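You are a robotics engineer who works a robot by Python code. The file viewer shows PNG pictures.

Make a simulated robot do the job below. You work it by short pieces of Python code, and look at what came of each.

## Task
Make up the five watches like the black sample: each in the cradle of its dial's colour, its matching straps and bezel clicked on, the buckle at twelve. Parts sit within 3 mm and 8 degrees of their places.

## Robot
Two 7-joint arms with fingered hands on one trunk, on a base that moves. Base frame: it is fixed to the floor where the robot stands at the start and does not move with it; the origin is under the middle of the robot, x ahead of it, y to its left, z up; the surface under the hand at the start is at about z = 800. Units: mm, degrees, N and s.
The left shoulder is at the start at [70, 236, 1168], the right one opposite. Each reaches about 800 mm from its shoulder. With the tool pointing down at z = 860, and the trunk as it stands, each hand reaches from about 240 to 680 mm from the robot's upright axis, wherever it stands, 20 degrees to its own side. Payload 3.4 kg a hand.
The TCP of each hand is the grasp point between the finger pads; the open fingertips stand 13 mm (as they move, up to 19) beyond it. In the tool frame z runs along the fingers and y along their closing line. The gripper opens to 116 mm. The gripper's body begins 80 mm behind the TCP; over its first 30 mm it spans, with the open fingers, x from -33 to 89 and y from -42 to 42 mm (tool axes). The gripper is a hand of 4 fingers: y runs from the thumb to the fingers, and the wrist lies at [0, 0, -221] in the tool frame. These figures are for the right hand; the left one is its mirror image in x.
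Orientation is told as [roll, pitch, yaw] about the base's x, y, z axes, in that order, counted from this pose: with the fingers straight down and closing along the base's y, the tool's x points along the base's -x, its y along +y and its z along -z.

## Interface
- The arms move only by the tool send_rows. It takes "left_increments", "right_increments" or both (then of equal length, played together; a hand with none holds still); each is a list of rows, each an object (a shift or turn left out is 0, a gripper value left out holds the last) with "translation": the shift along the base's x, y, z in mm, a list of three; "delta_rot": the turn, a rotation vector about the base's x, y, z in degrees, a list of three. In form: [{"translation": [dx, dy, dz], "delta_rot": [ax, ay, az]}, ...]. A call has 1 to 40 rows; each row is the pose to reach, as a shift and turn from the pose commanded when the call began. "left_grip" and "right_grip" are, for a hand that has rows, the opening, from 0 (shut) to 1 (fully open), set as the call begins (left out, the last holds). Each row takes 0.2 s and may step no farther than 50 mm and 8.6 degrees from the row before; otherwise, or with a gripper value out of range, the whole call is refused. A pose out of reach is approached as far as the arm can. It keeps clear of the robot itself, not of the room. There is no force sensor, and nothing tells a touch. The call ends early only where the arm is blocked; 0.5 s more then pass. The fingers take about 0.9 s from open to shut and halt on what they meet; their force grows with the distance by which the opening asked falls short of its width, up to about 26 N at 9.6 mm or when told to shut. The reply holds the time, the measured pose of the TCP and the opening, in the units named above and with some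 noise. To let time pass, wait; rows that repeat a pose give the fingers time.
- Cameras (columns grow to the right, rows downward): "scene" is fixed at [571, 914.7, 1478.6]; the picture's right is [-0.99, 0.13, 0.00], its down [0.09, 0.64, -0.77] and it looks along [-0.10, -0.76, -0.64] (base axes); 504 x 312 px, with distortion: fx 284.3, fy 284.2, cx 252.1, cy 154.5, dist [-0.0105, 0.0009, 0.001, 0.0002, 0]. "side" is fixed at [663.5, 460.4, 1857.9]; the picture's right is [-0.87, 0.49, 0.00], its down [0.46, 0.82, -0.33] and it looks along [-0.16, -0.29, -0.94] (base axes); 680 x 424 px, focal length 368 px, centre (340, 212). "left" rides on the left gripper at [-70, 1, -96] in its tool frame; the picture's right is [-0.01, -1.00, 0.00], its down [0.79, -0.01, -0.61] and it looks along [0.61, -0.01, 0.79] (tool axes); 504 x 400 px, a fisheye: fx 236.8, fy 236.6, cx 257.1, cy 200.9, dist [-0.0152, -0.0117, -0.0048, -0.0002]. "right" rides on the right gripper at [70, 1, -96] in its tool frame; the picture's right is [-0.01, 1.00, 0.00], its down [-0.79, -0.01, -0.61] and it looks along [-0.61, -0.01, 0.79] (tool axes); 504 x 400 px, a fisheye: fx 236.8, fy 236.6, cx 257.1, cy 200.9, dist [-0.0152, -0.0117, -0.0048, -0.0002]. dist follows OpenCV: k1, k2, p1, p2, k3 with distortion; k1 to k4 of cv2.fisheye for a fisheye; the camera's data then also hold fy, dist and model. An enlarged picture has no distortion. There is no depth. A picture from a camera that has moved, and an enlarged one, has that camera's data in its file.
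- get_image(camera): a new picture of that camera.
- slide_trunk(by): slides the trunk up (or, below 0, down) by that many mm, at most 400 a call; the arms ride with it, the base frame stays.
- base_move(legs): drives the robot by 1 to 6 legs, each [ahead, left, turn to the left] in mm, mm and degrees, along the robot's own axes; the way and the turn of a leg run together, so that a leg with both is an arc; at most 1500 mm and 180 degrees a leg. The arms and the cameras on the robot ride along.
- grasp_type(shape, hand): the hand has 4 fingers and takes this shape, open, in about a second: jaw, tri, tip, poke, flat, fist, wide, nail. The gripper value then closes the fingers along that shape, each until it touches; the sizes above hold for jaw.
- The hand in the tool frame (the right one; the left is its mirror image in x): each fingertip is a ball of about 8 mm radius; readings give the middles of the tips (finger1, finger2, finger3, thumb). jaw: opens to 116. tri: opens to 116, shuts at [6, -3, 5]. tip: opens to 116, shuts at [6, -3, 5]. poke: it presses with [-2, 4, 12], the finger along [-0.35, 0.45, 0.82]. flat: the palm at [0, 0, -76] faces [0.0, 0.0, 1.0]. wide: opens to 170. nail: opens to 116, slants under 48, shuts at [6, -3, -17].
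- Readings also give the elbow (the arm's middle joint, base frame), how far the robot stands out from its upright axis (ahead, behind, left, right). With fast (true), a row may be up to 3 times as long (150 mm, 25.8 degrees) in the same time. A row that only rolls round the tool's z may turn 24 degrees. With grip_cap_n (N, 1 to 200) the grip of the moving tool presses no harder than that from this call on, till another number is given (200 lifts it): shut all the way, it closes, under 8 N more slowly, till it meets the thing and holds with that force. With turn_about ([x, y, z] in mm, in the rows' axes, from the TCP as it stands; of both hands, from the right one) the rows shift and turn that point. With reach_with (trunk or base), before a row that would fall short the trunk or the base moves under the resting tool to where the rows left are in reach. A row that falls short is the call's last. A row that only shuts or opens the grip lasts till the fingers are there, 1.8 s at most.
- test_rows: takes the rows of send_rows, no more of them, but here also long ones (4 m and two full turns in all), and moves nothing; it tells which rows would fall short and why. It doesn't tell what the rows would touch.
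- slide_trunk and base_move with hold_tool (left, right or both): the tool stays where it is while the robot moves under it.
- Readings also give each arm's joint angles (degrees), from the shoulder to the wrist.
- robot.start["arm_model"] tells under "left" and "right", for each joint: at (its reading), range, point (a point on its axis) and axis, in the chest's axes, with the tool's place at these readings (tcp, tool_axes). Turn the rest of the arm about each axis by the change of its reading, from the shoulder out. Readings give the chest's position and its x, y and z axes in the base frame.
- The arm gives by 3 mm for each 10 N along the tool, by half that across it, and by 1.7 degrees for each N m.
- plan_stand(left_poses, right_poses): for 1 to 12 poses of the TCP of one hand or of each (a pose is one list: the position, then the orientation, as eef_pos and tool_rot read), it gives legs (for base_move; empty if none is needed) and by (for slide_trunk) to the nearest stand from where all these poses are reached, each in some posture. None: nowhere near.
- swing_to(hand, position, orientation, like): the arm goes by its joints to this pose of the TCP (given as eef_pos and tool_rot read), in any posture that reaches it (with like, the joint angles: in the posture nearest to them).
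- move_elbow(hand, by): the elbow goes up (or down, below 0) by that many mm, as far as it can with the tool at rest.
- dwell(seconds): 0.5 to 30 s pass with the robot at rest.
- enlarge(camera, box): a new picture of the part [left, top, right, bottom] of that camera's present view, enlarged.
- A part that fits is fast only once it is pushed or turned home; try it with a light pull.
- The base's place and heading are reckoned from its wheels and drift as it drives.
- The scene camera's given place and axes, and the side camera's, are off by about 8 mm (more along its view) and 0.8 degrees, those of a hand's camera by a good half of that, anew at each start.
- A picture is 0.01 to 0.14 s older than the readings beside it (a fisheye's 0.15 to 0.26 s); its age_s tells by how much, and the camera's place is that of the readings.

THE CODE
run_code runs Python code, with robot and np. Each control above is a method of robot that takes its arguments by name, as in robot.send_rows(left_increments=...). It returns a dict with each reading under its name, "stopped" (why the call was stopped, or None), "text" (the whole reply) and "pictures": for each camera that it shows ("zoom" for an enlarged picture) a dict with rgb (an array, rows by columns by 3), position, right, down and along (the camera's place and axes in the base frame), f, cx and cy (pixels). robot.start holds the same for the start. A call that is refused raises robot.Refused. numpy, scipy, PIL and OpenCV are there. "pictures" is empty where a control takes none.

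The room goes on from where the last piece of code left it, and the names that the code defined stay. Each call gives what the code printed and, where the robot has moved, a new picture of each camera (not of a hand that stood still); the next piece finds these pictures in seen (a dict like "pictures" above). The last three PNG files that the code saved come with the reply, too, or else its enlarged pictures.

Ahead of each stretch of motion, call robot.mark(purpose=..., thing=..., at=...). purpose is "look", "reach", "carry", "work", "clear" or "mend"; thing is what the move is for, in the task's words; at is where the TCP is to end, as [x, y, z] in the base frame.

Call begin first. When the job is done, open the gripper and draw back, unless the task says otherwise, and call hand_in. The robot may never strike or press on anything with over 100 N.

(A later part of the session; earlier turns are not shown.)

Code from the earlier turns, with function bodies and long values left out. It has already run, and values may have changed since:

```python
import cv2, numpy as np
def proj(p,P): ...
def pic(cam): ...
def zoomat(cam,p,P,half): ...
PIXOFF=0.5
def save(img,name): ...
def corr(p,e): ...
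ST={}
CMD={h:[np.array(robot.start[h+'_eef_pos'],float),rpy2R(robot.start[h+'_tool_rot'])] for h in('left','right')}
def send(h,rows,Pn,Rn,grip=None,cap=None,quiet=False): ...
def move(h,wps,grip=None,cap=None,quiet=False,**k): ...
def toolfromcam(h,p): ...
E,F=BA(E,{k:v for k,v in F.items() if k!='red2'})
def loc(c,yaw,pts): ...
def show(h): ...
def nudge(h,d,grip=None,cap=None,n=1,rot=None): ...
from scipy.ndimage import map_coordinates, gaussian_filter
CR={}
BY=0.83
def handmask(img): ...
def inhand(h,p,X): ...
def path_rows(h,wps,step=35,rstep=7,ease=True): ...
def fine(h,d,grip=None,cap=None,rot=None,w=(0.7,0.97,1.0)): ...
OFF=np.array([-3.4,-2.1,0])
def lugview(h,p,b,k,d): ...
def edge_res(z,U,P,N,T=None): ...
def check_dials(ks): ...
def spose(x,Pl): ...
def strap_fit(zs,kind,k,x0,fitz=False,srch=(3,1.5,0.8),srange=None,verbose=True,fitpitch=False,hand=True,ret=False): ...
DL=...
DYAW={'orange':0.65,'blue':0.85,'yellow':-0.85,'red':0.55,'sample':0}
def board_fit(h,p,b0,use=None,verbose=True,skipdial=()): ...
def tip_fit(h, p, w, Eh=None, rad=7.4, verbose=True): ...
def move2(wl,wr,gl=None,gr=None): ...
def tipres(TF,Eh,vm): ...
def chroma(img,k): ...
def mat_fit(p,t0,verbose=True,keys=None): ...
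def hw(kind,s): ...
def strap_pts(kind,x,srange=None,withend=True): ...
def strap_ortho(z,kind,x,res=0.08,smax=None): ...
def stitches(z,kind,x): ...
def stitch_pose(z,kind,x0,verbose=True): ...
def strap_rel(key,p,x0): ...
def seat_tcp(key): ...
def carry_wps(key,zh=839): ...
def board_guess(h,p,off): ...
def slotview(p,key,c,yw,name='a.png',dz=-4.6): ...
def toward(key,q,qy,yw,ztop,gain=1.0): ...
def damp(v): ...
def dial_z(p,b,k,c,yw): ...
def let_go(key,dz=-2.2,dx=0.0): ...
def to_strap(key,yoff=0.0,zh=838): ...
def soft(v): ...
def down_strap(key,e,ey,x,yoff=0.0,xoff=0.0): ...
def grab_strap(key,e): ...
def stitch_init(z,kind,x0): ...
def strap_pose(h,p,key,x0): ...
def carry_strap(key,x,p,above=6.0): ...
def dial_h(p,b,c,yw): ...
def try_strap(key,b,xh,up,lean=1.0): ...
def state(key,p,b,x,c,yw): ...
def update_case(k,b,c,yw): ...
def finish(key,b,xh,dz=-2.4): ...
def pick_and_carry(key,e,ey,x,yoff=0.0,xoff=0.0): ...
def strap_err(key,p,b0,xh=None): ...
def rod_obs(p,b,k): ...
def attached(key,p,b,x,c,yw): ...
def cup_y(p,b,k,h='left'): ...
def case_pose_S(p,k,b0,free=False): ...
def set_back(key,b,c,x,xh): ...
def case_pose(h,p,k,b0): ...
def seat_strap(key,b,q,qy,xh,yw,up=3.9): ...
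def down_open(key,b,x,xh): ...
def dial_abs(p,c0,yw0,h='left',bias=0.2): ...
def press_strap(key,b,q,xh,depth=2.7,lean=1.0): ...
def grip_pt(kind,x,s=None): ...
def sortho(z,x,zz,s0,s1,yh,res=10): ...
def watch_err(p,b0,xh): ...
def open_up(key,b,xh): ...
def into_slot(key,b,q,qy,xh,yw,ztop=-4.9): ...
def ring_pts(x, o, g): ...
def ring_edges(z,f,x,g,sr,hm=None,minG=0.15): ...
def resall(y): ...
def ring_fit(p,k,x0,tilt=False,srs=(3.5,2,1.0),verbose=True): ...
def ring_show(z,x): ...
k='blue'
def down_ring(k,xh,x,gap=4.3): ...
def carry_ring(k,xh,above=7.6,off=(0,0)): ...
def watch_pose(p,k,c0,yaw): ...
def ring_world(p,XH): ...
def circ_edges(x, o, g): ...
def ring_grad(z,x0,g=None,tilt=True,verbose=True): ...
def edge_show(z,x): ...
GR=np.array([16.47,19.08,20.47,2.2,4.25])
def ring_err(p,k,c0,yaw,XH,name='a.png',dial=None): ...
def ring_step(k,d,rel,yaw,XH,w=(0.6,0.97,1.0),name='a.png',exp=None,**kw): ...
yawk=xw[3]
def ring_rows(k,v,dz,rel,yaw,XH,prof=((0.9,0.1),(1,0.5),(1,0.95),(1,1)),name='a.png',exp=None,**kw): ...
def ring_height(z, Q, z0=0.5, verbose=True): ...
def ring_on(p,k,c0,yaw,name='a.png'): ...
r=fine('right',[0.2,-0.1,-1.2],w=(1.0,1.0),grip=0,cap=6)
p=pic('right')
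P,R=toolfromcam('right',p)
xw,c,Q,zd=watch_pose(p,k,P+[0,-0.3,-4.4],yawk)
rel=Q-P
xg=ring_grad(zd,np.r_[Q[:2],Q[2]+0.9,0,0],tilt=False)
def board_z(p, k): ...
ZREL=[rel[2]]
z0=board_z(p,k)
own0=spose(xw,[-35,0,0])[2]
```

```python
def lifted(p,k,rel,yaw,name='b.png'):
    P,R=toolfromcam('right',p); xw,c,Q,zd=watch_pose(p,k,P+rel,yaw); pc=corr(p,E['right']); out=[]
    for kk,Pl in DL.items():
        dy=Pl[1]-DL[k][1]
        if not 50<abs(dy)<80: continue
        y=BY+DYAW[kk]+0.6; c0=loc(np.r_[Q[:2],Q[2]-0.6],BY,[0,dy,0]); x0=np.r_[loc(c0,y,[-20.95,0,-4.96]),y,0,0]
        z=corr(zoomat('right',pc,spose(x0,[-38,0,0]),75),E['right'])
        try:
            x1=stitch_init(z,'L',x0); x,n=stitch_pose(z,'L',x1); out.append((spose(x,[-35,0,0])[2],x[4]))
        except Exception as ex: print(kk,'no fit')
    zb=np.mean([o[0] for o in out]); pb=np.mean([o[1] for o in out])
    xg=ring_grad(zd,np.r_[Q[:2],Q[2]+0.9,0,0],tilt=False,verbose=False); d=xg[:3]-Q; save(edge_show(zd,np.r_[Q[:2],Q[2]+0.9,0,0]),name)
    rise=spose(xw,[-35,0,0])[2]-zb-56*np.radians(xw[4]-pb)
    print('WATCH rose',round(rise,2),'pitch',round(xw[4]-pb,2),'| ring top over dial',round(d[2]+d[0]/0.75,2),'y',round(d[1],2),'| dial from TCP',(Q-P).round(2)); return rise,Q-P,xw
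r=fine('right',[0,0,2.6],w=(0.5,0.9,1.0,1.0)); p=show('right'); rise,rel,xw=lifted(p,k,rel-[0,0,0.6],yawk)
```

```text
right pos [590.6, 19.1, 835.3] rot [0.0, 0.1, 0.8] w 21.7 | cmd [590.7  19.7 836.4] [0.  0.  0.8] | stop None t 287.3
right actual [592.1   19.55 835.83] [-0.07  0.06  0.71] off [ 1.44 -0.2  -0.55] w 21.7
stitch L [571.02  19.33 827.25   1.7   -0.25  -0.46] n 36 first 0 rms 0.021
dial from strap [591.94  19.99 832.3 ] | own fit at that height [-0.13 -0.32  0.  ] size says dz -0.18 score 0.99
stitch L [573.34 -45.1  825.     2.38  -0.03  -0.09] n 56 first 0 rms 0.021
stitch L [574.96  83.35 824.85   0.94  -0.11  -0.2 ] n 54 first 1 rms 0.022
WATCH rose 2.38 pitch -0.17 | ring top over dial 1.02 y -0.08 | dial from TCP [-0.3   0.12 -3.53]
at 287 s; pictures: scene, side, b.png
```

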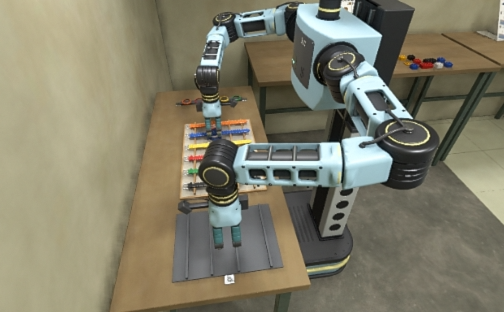

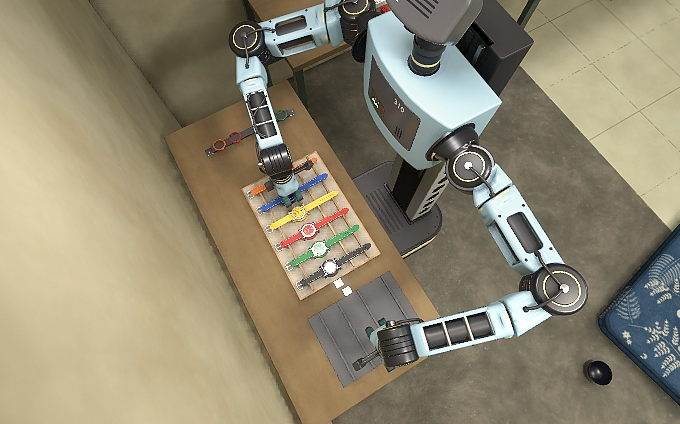

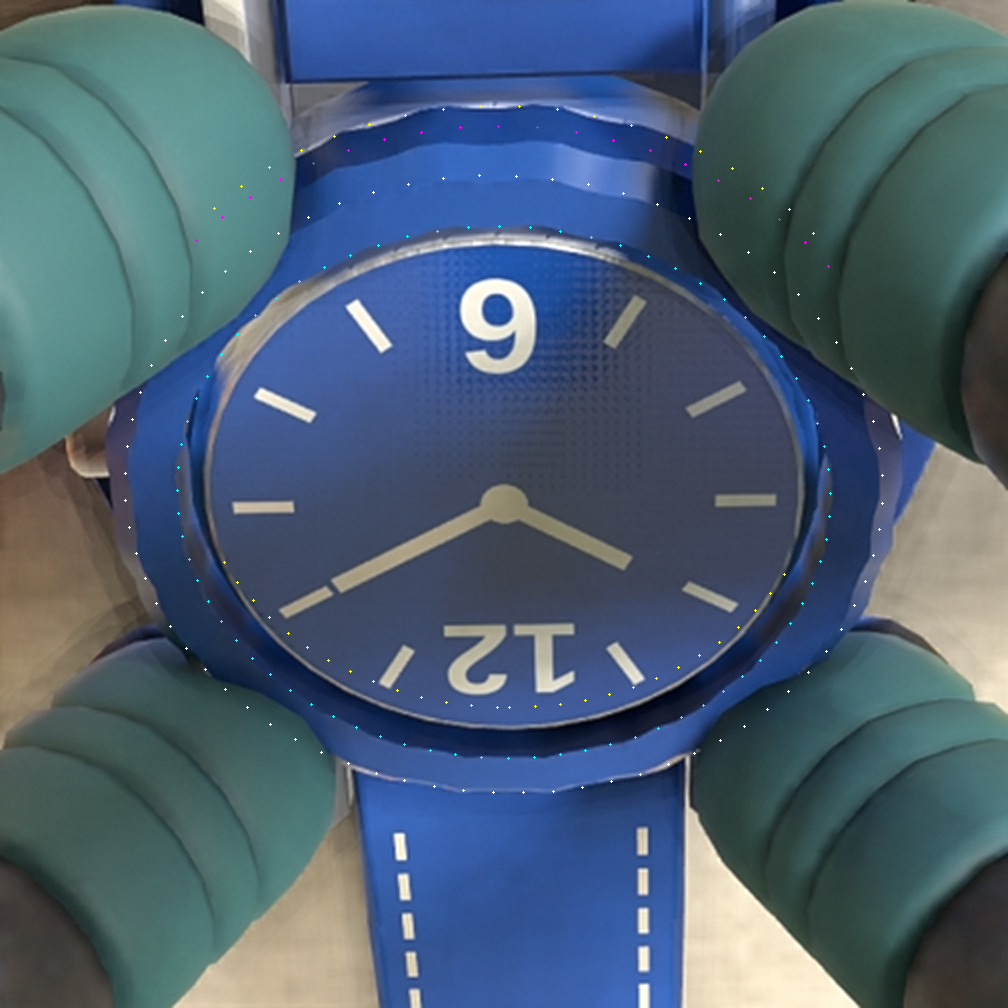

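```python
def put_back(k,rise,rel,yaw):
    robot.mark(purpose='clear',thing=k+' bezel',at=[float(t) for t in CMD['right'][0]+[0,0,25]])
    r=fine('right',[0,0,-(rise+0.2)],w=(0.8,1.0)); r=nudge('right',[0,0,0],grip=37,n=1); p=pic('right'); rise,rel,xw=lifted(p,k,rel-[0,0,0.7],yaw); print(r['right_fingertips']); return rise
rise=put_back(k,rise,rel,yawk)
```

```text
right pos [591.5, 18.9, 832.6] rot [0.0, 0.1, 0.7] w 21.7 | cmd [590.7  19.7 833.8] [0.  0.  0.8] | stop None t 288.0
right pos [591.5, 20.8, 832.9] rot [0.0, 0.1, 0.8] w 36.9 | cmd [590.7  19.7 833.8] [0.  0.  0.8] | stop None t 289.1
stitch L [572.45  19.25 824.91   1.33  -0.11  -0.09] n 36 first 0 rms 0.02
dial from strap [593.39  19.75 829.91] | own fit at that height [-0.12 -0.32  0.  ] size says dz -0.28 score 0.99
stitch L [574.11 -45.27 825.06   2.4   -0.08  -0.07] n 56 first 0 rms 0.018
stitch L [572.27  83.19 824.82   0.99  -0.12  -0.18] n 56 first 0 rms 0.022
WATCH rose -0.03 pitch -0.01 | ring top over dial 1.08 y -0.08 | dial from TCP [ 0.59 -0.68 -3.56]
[[18.2, 26.1, 3.5], [-18.6, 26.1, 4.7], [-19.4, -26.9, 5.3], [18.9, -26.7, 4.9]]
at 289 s; pictures: scene, right, side, b.png
```

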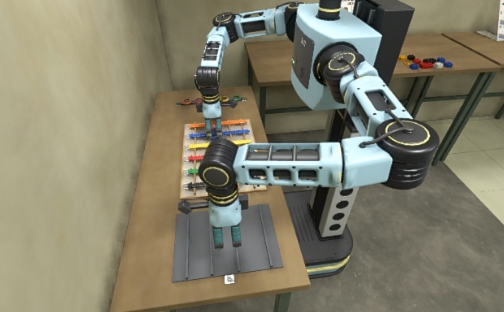

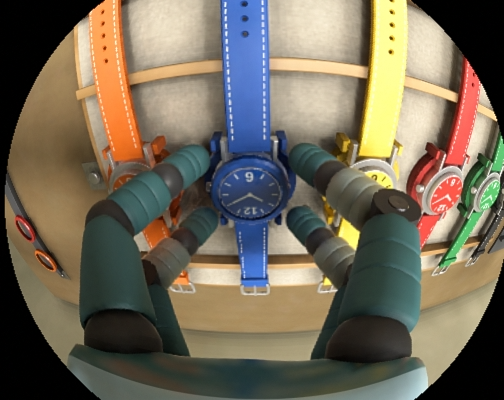

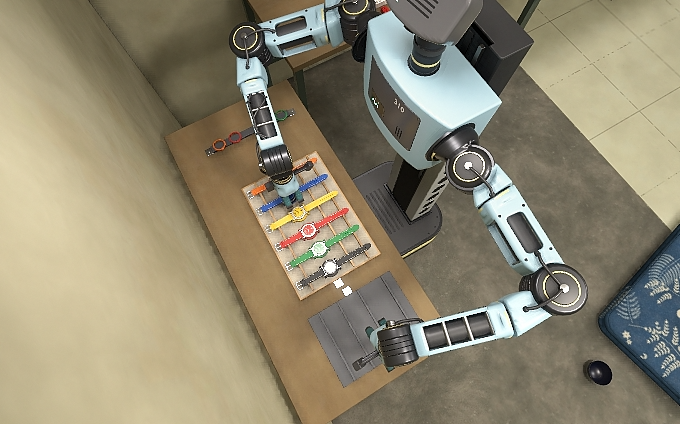

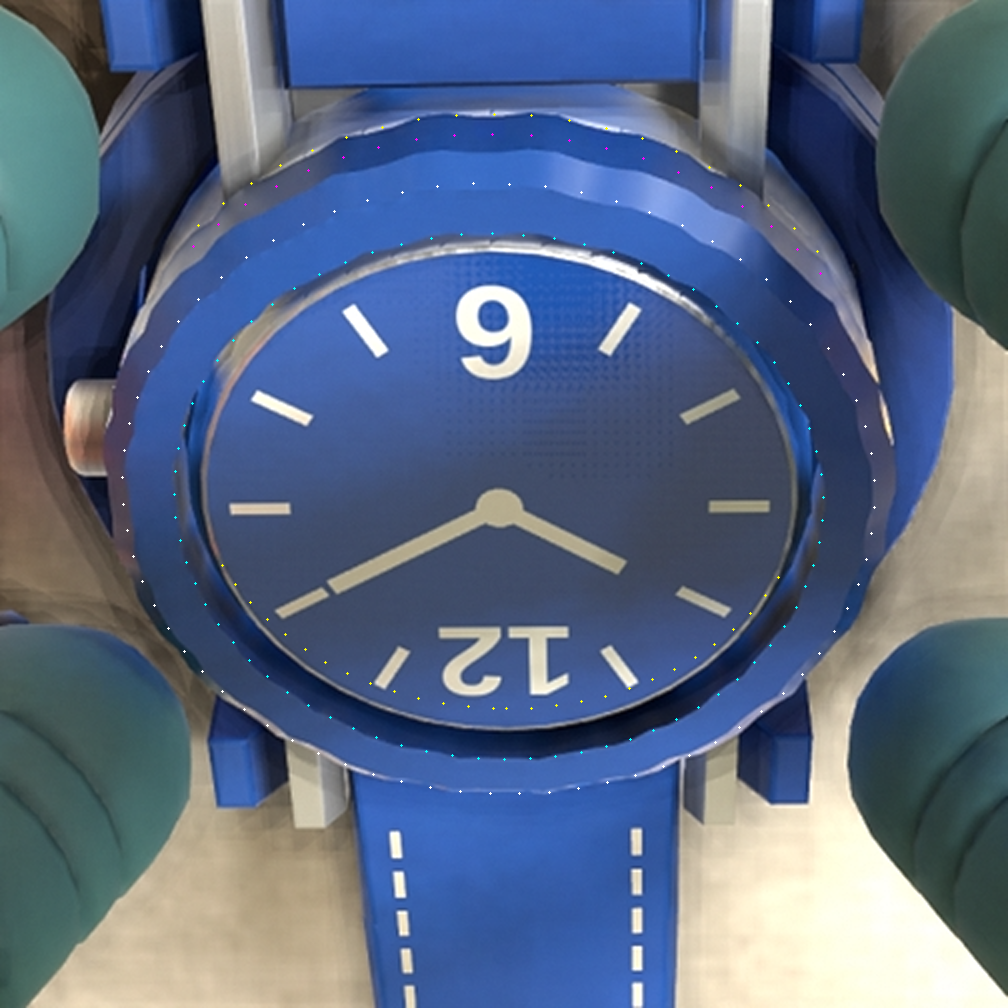

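```python
BZC={'green':np.array([482.3,-256.0]),'yellow':np.array([538.3,-255.2]),'blue':np.array([594.2,-254.4]),'red':np.array([650.1,-253.7]),'orange':np.array([706.1,-252.9])}
def to_ring(k):
    T=BZC[k]; P=CMD['right'][0]; u=np.r_[T-P[:2],0]; u/=np.linalg.norm(u)
    robot.mark(purpose='reach',thing=k+' bezel',at=[float(T[0]),float(T[1]),819.])
    wps=[(P+[0,0,14],None,10),(np.r_[P[:2]+12*u[:2],862],None,22),(np.r_[T-14*u[:2],858],(0,0,BY),45),(np.r_[T,848],None,14),(np.r_[T,834],None,7)]
    rows,Pn,Rn=path_rows('right',wps); tr=robot.test_rows(right_increments=rows)['text']
    if 'every row is in reach' not in tr: print(tr); raise RuntimeError('reach')
    r=send('right',rows,Pn,Rn); p=show('right'); P,R=toolfromcam('right',p)
    x,xh,z=ring_fit(p,k,np.r_[T+[0.6,0.3]+(P-CMD['right'][0])[:2]*0.7,814.3]); x=ring_grad(z,x,tilt=False); xh=inhand('right',p,x[:3]); print('  by edges, from TCP',xh.round(2)); save(edge_show(z,x),'a.png'); return x,xh
def down_ring(k,xh,x,gap=4.5):
    P=CMD['right'][0]; v=np.r_[soft(xh[:2]-[0.4,0.2]),0]; dz=xh[2]+gap
    r=move('right',[(P+v+[0,0,dz*0.55],None,7),(P+v+[0,0,dz],None,4.5)])
    p=show('right'); x,xh,z=ring_fit(p,k,x[:3]); x=ring_grad(z,x,tilt=False); xh=inhand('right',p,x[:3]); print('  by edges, from TCP',xh.round(2)); save(edge_show(z,x),'a.png'); return x,xh
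k='orange'; x,xh=to_ring(k)
if np.hypot(*xh[:2])<3.5 and abs(xh[2]+19.5)<2: x,xh=down_ring(k,xh,x)
```

```text
right pos [706.1, -253.8, 832.5] rot [0.0, 0.1, 0.8] w 36.5 | cmd [ 706.1 -252.9  834. ] [0.  0.  0.8] | stop None t 292.2
right actual [ 707.42 -253.91  833.37] [0.05 0.11 0.73] off [ 1.32 -1.01 -0.63] w 36.5
ring orange [ 708.15 -253.92  814.87   -0.     -0.  ] n 263 / 275 rms 0.201 | from TCP [  0.74  -0.02 -18.5 ]
  ring by edges [ 0.06  0.05 -0.21 -0.   -0.  ] [(140, -0.01), (43, 0.07), (38, 0.03), (0, 0.31), (95, -0.05)]
  by edges, from TCP [  0.8    0.03 -18.7 ]
right pos [706.4, -254.2, 818.5] rot [0.0, 0.1, 0.7] w 36.5 | cmd [ 706.3 -253.   819.8] [0.  0.  0.8] | stop None t 293.5
right actual [ 706.93 -253.74  819.35] [-0.02  0.05  0.65] off [ 0.65 -0.76 -0.45] w 36.5
ring orange [ 707.13 -253.1   815.32   -0.     -0.  ] n 234 / 261 rms 0.178 | from TCP [ 0.21  0.63 -4.03]
  ring by edges [-0.03  0.07  0.02 -0.   -0.  ] [(134, -0.02), (43, 0.11), (38, 0.05), (0, 0.42), (94, -0.05)]
  by edges, from TCP [ 0.18  0.7  -4.01]
at 294 s; pictures: scene, right, side, a.png
```

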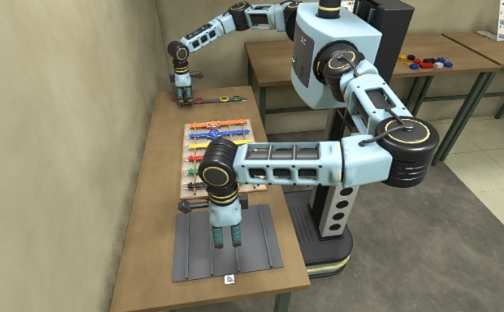

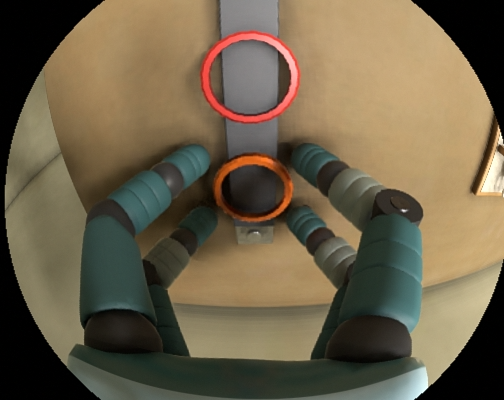

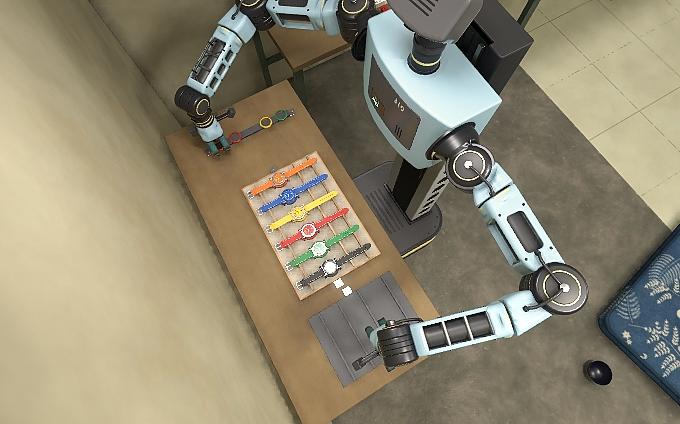

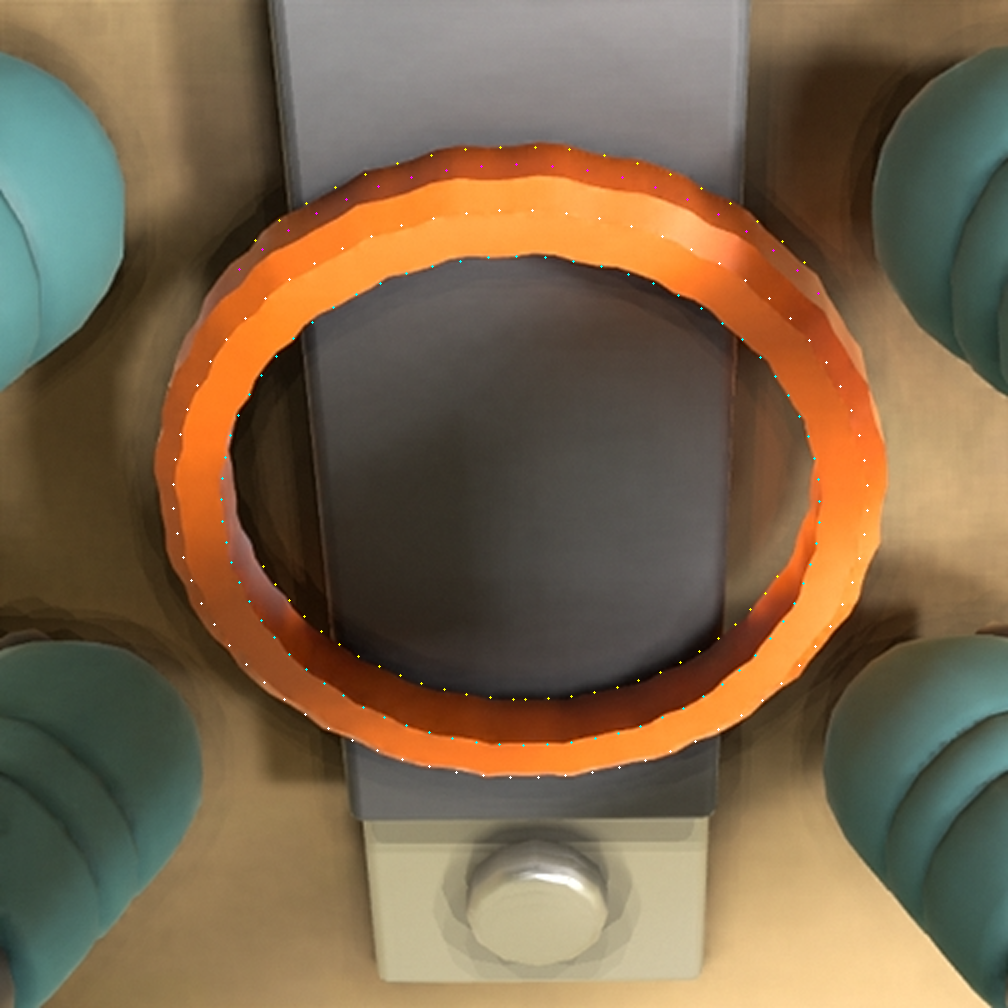

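```python
GR=np.array([16.47,19.08,20.47,1.0,4.25])
def grab_ring(k,x,xh,gap=4.6):
    dz=np.clip(xh[2]+gap,-1,1); r=nudge('right',[xh[0]*0.5,xh[1]*0.55,dz if abs(dz)>0.3 else 0],grip=0,cap=7,n=1); print(r['right_fingertips'])
    p=pic('right'); P,R=toolfromcam('right',p); x,xh,z=ring_fit(p,k,P+[0,0,-4.3]); x=ring_grad(z,x); xh=inhand('right',p,x[:3]); print('  in hand',xh.round(2),'tilt',x[3:].round(1)); save(edge_show(z,x),'c.png')
    return xh,(18<r['right_width']<25 and -5.6<xh[2]<-2.8 and np.abs(x[3:]).max()<3)
def over_watch(k,XH,off=(0,0)):
    p=carry_ring(k,XH,above=7.4,off=off); P,R=toolfromcam('right',p); c0=loc(CR[k],BY,[0,0,11.0])+OFF+(P-CMD['right'][0])*0.8
    return ring_err(p,k,c0,BY+DYAW[k]+0.6,XH)
XH,ok=grab_ring(k,x,xh)
if ok: e,XH,rel,xw=over_watch(k,XH,off=(0,0.3)); yawk=xw[3]
```

```text
right pos [707.0, -252.2, 819.4] rot [0.0, 0.1, 0.8] w 20.5 | cmd [ 706.4 -252.6  820.4] [0.  0.  0.8] | stop None t 295.0
[[19.2, 17.2, 4.1], [-18.5, 17.5, 3.7], [-18.3, -16.2, 4.2], [18.7, -16.6, 3.7]]
ring orange [ 707.56 -251.84  815.56   -0.     -0.  ] n 178 / 189 rms 0.179 | from TCP [-0.29  0.3  -5.53]
  ring by edges [-0.24  0.12  0.47 -0.16 -1.03] [(111, -0.01), (48, 0.08), (21, 0.13), (21, -0.07), (61, -0.05)]
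  in hand [-0.52  0.43 -5.05] tilt [-0.2 -1. ]
right pos [592.1, -43.9, 841.3] rot [0.0, 0.1, 0.8] w 18.3 | cmd [592.1 -44.4 841.6] [0.  0.  0.8] | stop None t 298.1
right actual [592.85 -43.89 842.43] [-0.05 -0.02  0.73] off [0.75 0.55 0.88] w 18.3
stitch L [572.67 -44.87 824.62   2.4   -0.11  -0.04] n 38 first 0 rms 0.018
dial from strap [593.59 -43.98 829.62] | own fit at that height [-0.07 -0.34  0.  ] size says dz -1.07 score 0.79
  ring by edges [ 0.19  0.32 -1.09  0.49 -4.25] [(62, -0.01), (18, -0.1), (9, -0.03), (4, -0.23), (37, 0.11)]
  ring by edges [-0.96  0.38  1.36  1.21 -2.69] [(56, 0.05), (29, -0.15), (9, 0.06), (4, -0.13), (29, -0.1)]
RING from dial [-2.01  1.43  8.03] tilt [ 1.7 -6.9] in hand [-1.29  1.13 -4.79] | dial from TCP [  0.71  -0.32 -12.81]
at 298 s; pictures: scene, right, side, c.png, a.png
```

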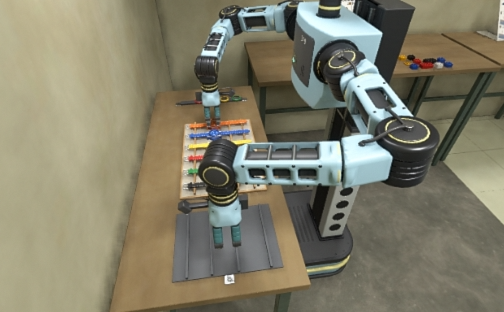

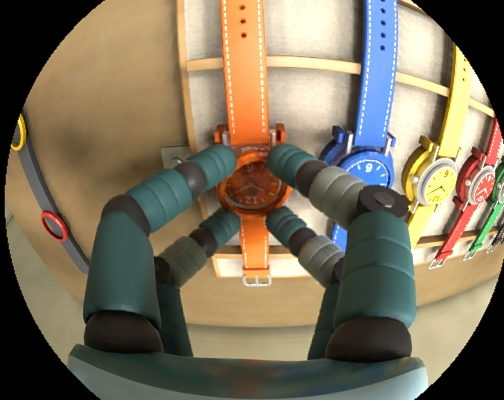

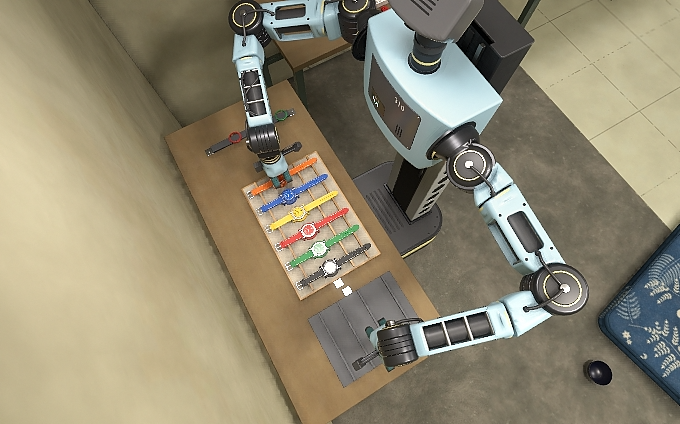

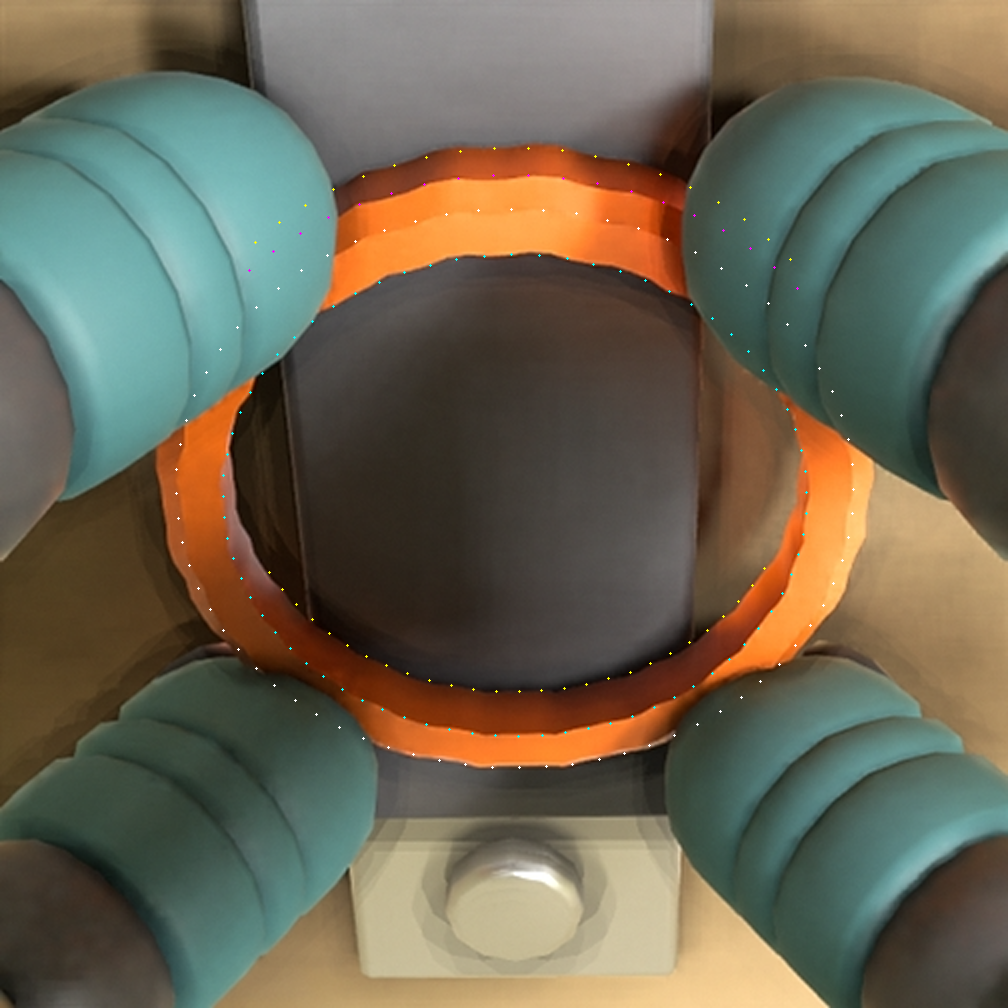

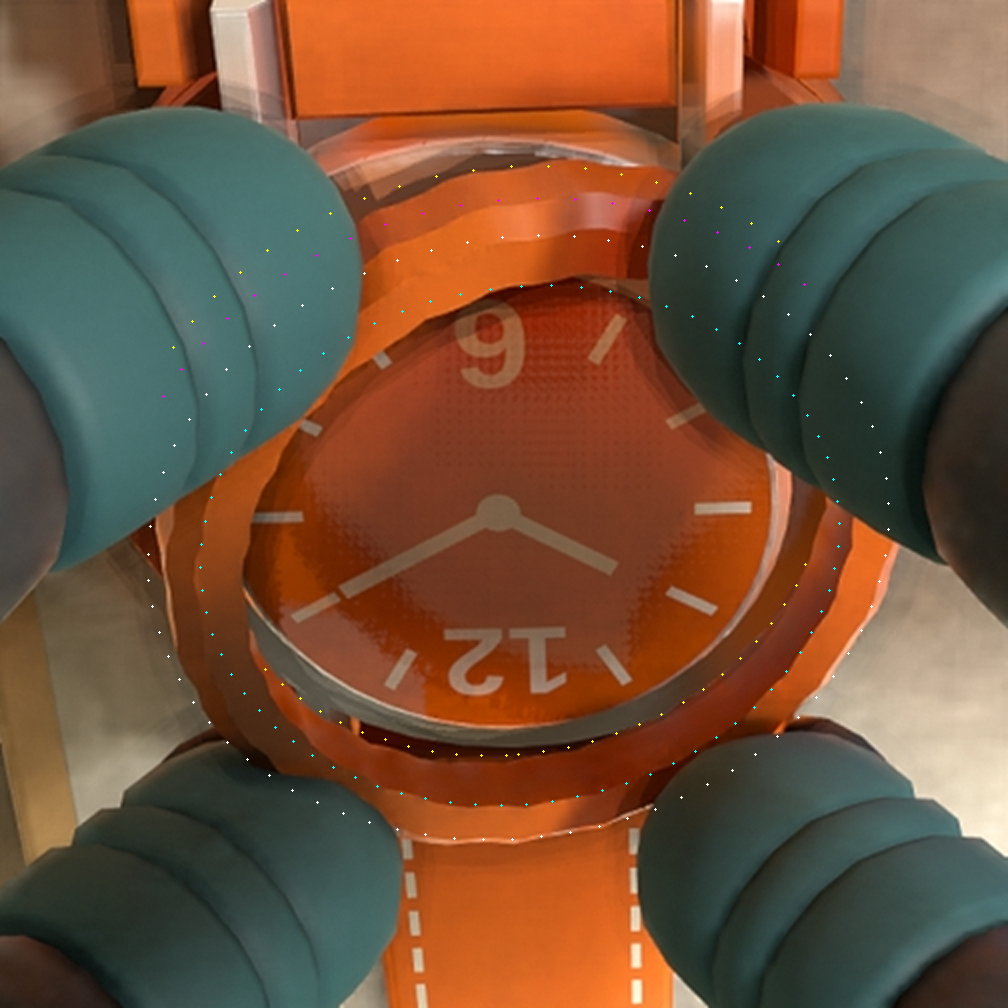

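```python
p=pic('right'); P,R=toolfromcam('right',p); xw,c,Q,zd=watch_pose(p,k,P+rel,yawk); print(ST['right_fingertips'],ST['right_width'])
def ring_score(z,x,im,hm):
    Pp,N,ty=circ_edges(x,np.array(z['position']),GR); a=proj(z,Pp+N*0.25)-PIXOFF;b_=proj(z,Pp-N*0.25)-PIXOFF; ij=np.clip(a.astype(int),0,503); ok=hm[ij[:,1],ij[:,0]]==0
    G=np.linalg.norm(np.stack([map_coordinates(im[...,c],[a[:,1],a[:,0]],order=1)-map_coordinates(im[...,c],[b_[:,1],b_[:,0]],order=1) for c in range(3)],-1),axis=-1)
    return (np.minimum(G,0.2)*ok).sum()
def ring_search(z,x0,span=(2.5,3,3,12,16),n=1500,seed=0):
    from scipy.optimize import differential_evolution
    im=gaussian_filter(np.log(z['rgb'].astype(np.float32)+25),(1.2,1.2,0)); hm=cv2.dilate(handmask(z['rgb']).astype(np.uint8),np.ones((11,11),np.uint8))
    s=differential_evolution(lambda y:-ring_score(z,y,im,hm),[(a-b_,a+b_) for a,b_ in zip(x0,span)],maxiter=60,popsize=18,seed=seed,tol=1e-3,polish=False); return s.x,-s.fun
best=None
for sd in range(2):
    xs,sc=ring_search(zd,np.r_[P+[-0.5,1,-6.5],0,-6],seed=sd); print(np.r_[xs[:3]-Q,xs[3:]].round(2),round(sc,1))
    if best is None or sc>best[0]: best=(sc,xs)
xg=ring_grad(zd,best[1]); print('from dial',np.r_[xg[:3]-Q,xg[3:]].round(2),'from TCP',(xg[:3]-P).round(2)); save(edge_show(zd,xg),'a.png')
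zs=zoomat('scene',corr(pic('scene'),E['scene']),CR['orange']+[0,0,15],30); save(zs['rgb'],'b.png')
```

```text
stitch L [572.69 -44.88 824.69   2.41  -0.24   0.13] n 38 first 0 rms 0.018
dial from strap [593.6  -44.01 829.74] | own fit at that height [-0.17 -0.3   0.  ] size says dz -1.11 score 0.78
[[18.5, 15.5, 3.3], [-18.9, 15.0, 3.7], [-18.3, -14.1, 2.9], [18.7, -14.5, 3.3]] 18.3
[ -0.75   3.38   5.82  -0.76 -15.74] 53.3
[ -0.76   3.38   5.82  -0.68 -15.48] 53.3
  ring by edges [-0.07 -0.1   0.07  0.47  0.68] [(98, 0.03), (41, 0.09), (14, 0.14), (17, -0.14), (56, -0.16)]
from dial [ -0.82   3.28   5.89  -0.28 -15.05] from TCP [-0.23  2.87 -6.79]
at 298 s; pictures: a.png, b.png
```

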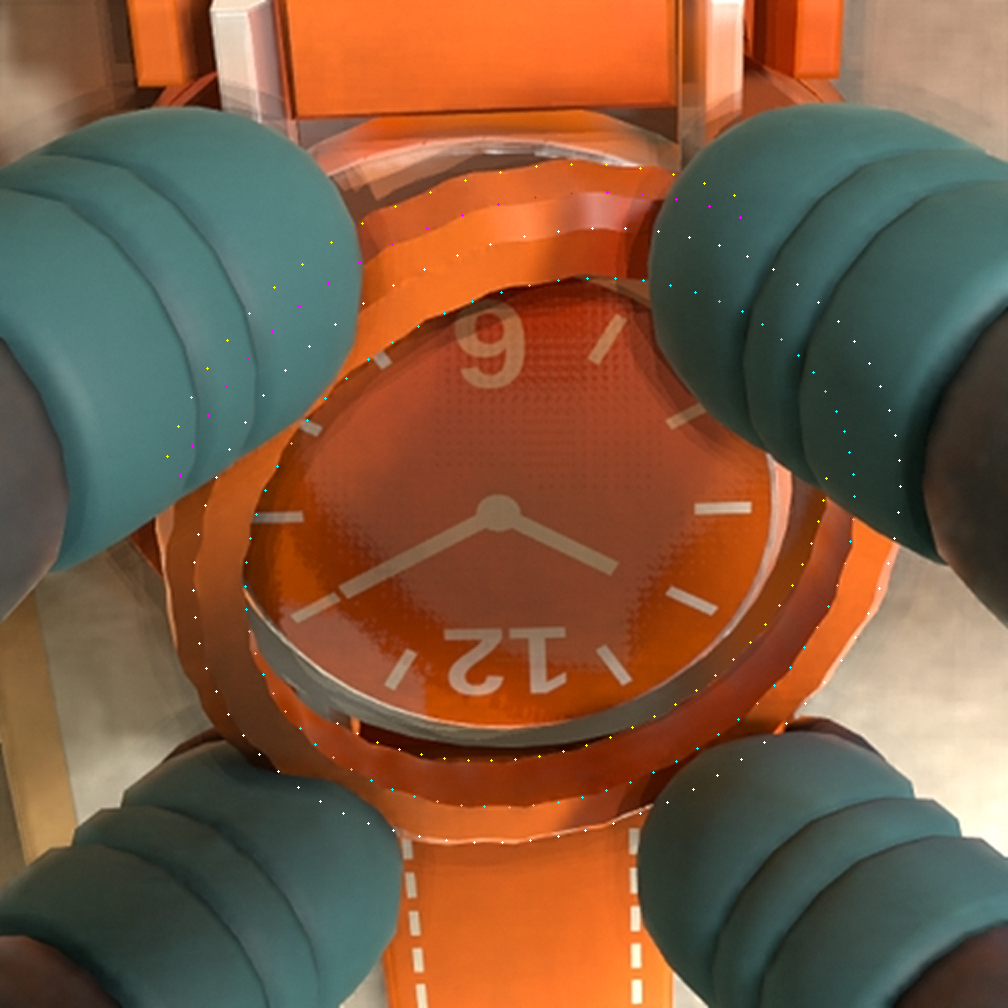

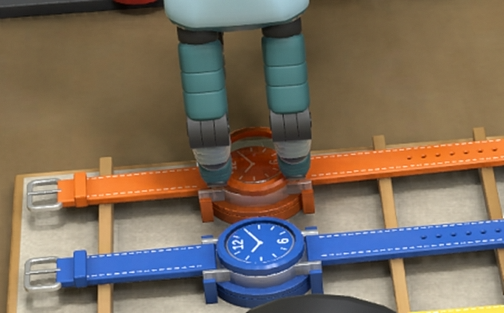

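```python
robot.mark(purpose='mend',thing='orange bezel',at=[593.,-46.6,841.6])
r=fine('right',[0.9,-2.1,0.0],w=(0.5,0.95,1.0)); p=show('right'); P,R=toolfromcam('right',p)
def tilted(p,rel,g0,span=(1.5,2,2,6,8)):
    P,R=toolfromcam('right',p); xw,c,Q,zd=watch_pose(p,k,P+rel,yawk); best=None
    for sd in range(2):
        xs,sc=ring_search(zd,np.r_[Q+g0[:3],g0[3:]],span=span,seed=sd); print('  ',np.r_[xs[:3]-Q,xs[3:]].round(2),round(sc,1))
        if best is None or sc>best[0]: best=(sc,xs)
    xg=ring_grad(zd,best[1]); g=np.r_[xg[:3]-Q,xg[3:]]; print('ring from dial',g.round(2),'dial from TCP',(Q-P).round(2)); save(edge_show(zd,xg),'a.png'); return g,Q-P
g,rel=tilted(p,rel-[0.9,-2.1,0],np.array([0,1.3,5.9,0,-15.]))
```

```text
right pos [594.2, -46.0, 841.5] rot [0.1, 0.1, 0.7] w 18.3 | cmd [593.  -46.5 841.6] [0.  0.  0.8] | stop None t 299.1
right actual [594.17 -46.99 842.88] [0.02 0.02 0.72] off [ 1.18 -0.45  1.33] w 18.3
stitch L [572.08 -46.25 825.94   1.67  -0.17  -0.1 ] n 37 first 0 rms 0.05
dial from strap [593.   -45.63 830.96] | own fit at that height [-0.08 -0.33  0.  ] size says dz -1.08 score 0.77
   [  0.73   2.04   5.65  -0.23 -15.22] 53.2
   [  0.76   2.03   5.58  -0.24 -15.19] 53.2
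  ring by edges [ 0.23 -0.1  -0.4  -0.15  0.05] [(96, 0.02), (35, -0.01), (18, 0.11), (17, -0.19), (59, -0.07)]
ring from dial [  0.95   1.93   5.24  -0.38 -15.17] dial from TCP [ -1.25   1.04 -11.92]
at 299 s; pictures: scene, side, a.png
```

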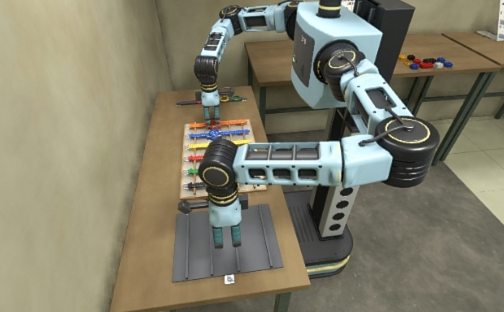

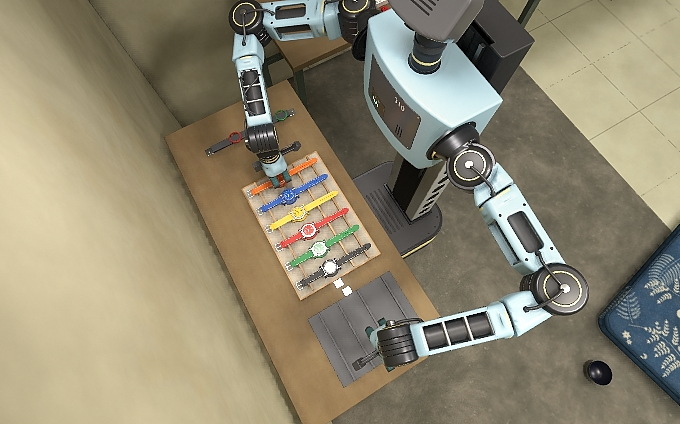

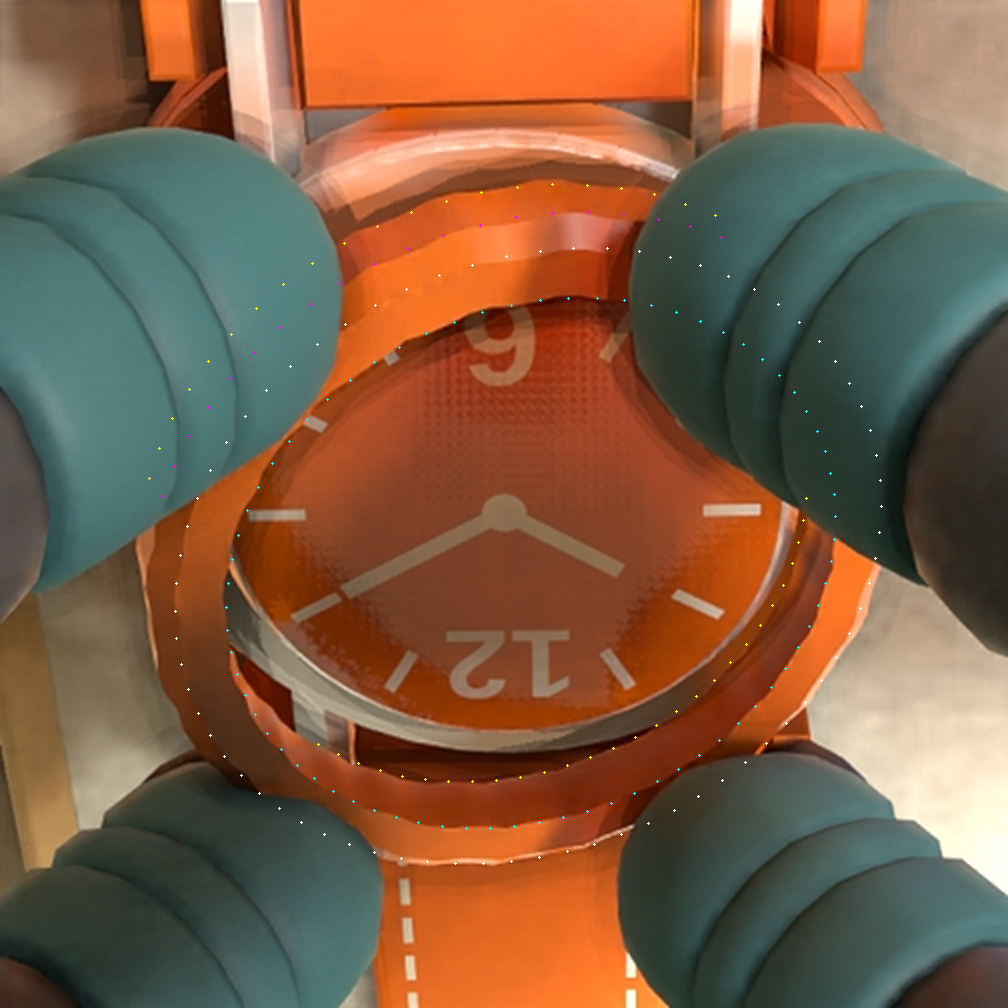

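```python
r=nudge('right',[0,0,0],grip=33,n=1); p=pic('right')
g,rel=tilted(p,rel,np.array([0.7,0.3,1.5,0,-3.]),span=(2.5,3,3,7,9))
```

```text
right pos [594.0, -46.4, 841.0] rot [0.0, 0.1, 0.8] w 32.5 | cmd [593.  -46.5 841.6] [0.  0.  0.8] | stop None t 300.3
stitch L [572.32 -45.72 825.89   1.6   -0.08   0.  ] n 38 first 0 rms 0.019
dial from strap [593.26 -45.13 830.88] | own fit at that height [-0.06 -0.29  0.  ] size says dz -0.08 score 0.99
   [ 0.94  0.23 -0.04 -1.56 -0.51] 77.2
   [ 0.94  0.24 -0.06 -1.63 -0.53] 77.2
  ring by edges [-0.05 -0.03  0.04  1.1   0.33] [(103, -0.08), (9, 0.35), (30, 0.23), (36, -0.05), (112, 0.0)]
ring from dial [ 0.89  0.21 -0.01 -0.46 -0.17] dial from TCP [ -0.94   2.   -11.47]
at 300 s; pictures: scene, right, side, a.png
```

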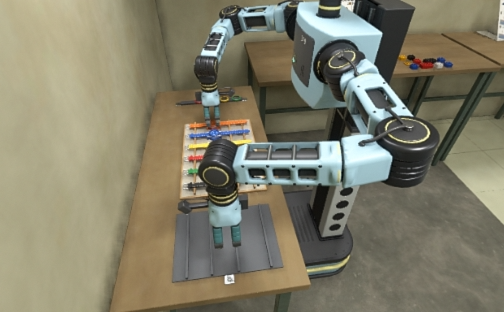

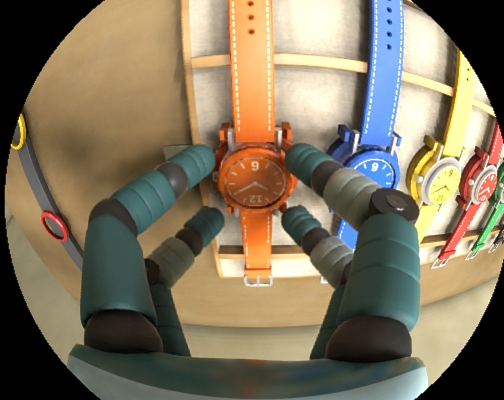

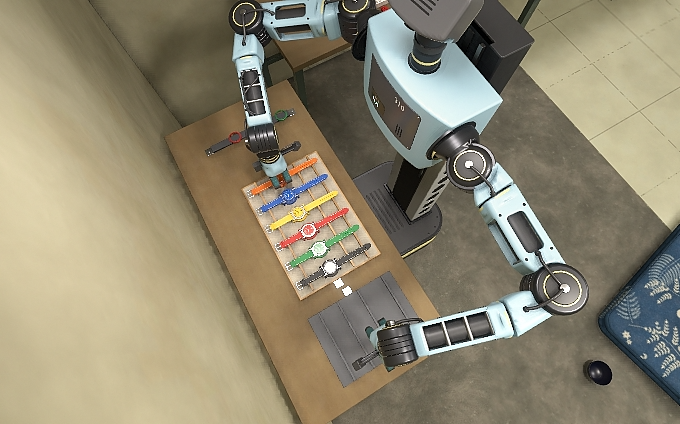

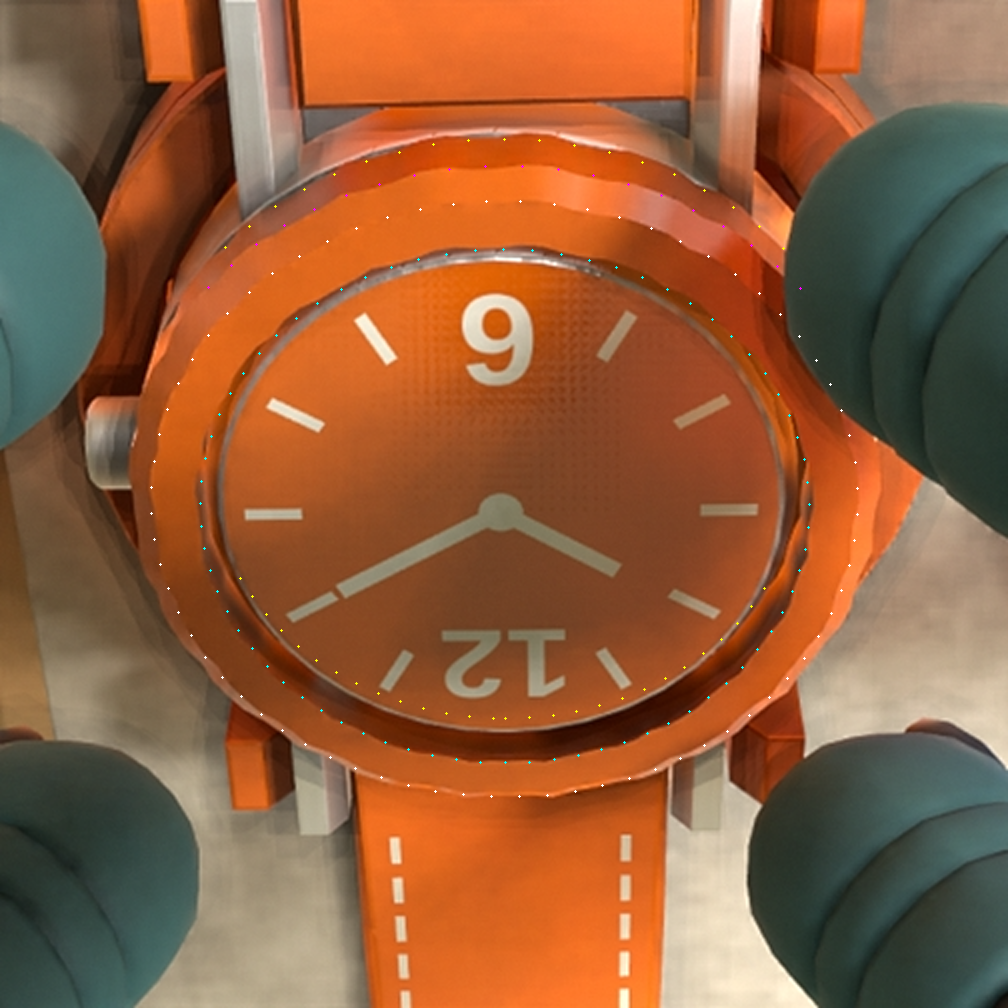

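```python
robot.mark(purpose='work',thing='orange bezel',at=[592.6,-44.8,837.])
rows=[{'translation':t} for t in ([-0.3,1.4,1.5],[-0.4,1.7,1.5],[-0.4,1.7,-1.0],[-0.4,1.7,-3.3],[-0.4,1.7,-4.6],[-0.4,1.7,-4.7])]
r=send('right',rows,CMD['right'][0]+rows[-1]['translation'],CMD['right'][1],grip=4,cap=16); print(r['right_fingertips']); p=show('right'); P,R=toolfromcam('right',p)
xw,c,Q,zd=watch_pose(p,k,P+[-0.4,0.2,-10],yawk); rel=Q-P; print(rel.round(2)); save(edge_show(zd,np.r_[Q[:2],Q[2]+0.9,0,0]),'a.png')
```

```text
right pos [593.2, -44.3, 839.3] rot [-0.2, -0.1, 0.7] w 8.0 | cmd [592.6 -44.8 836.9] [0.  0.  0.8] | stop None t 302.1
[[19.1, 13.0, 3.2], [-19.0, 13.5, 5.7], [-19.2, -13.0, 5.5], [19.9, -10.5, 4.7]]
right actual [594.45 -44.67 840.53] [-0.1  -0.02  0.74] off [1.85 0.18 3.68] w 8.0
stitch L [572.9  -44.6  824.95   1.19   0.13  -0.08] n 38 first 0 rms 0.081
dial from strap [593.86 -44.16 829.86] | own fit at that height [-0.06 -0.35  0.  ] size says dz -0.83 score 0.88
[ -0.65   0.16 -10.67]
at 302 s; pictures: scene, right, side, a.png
```

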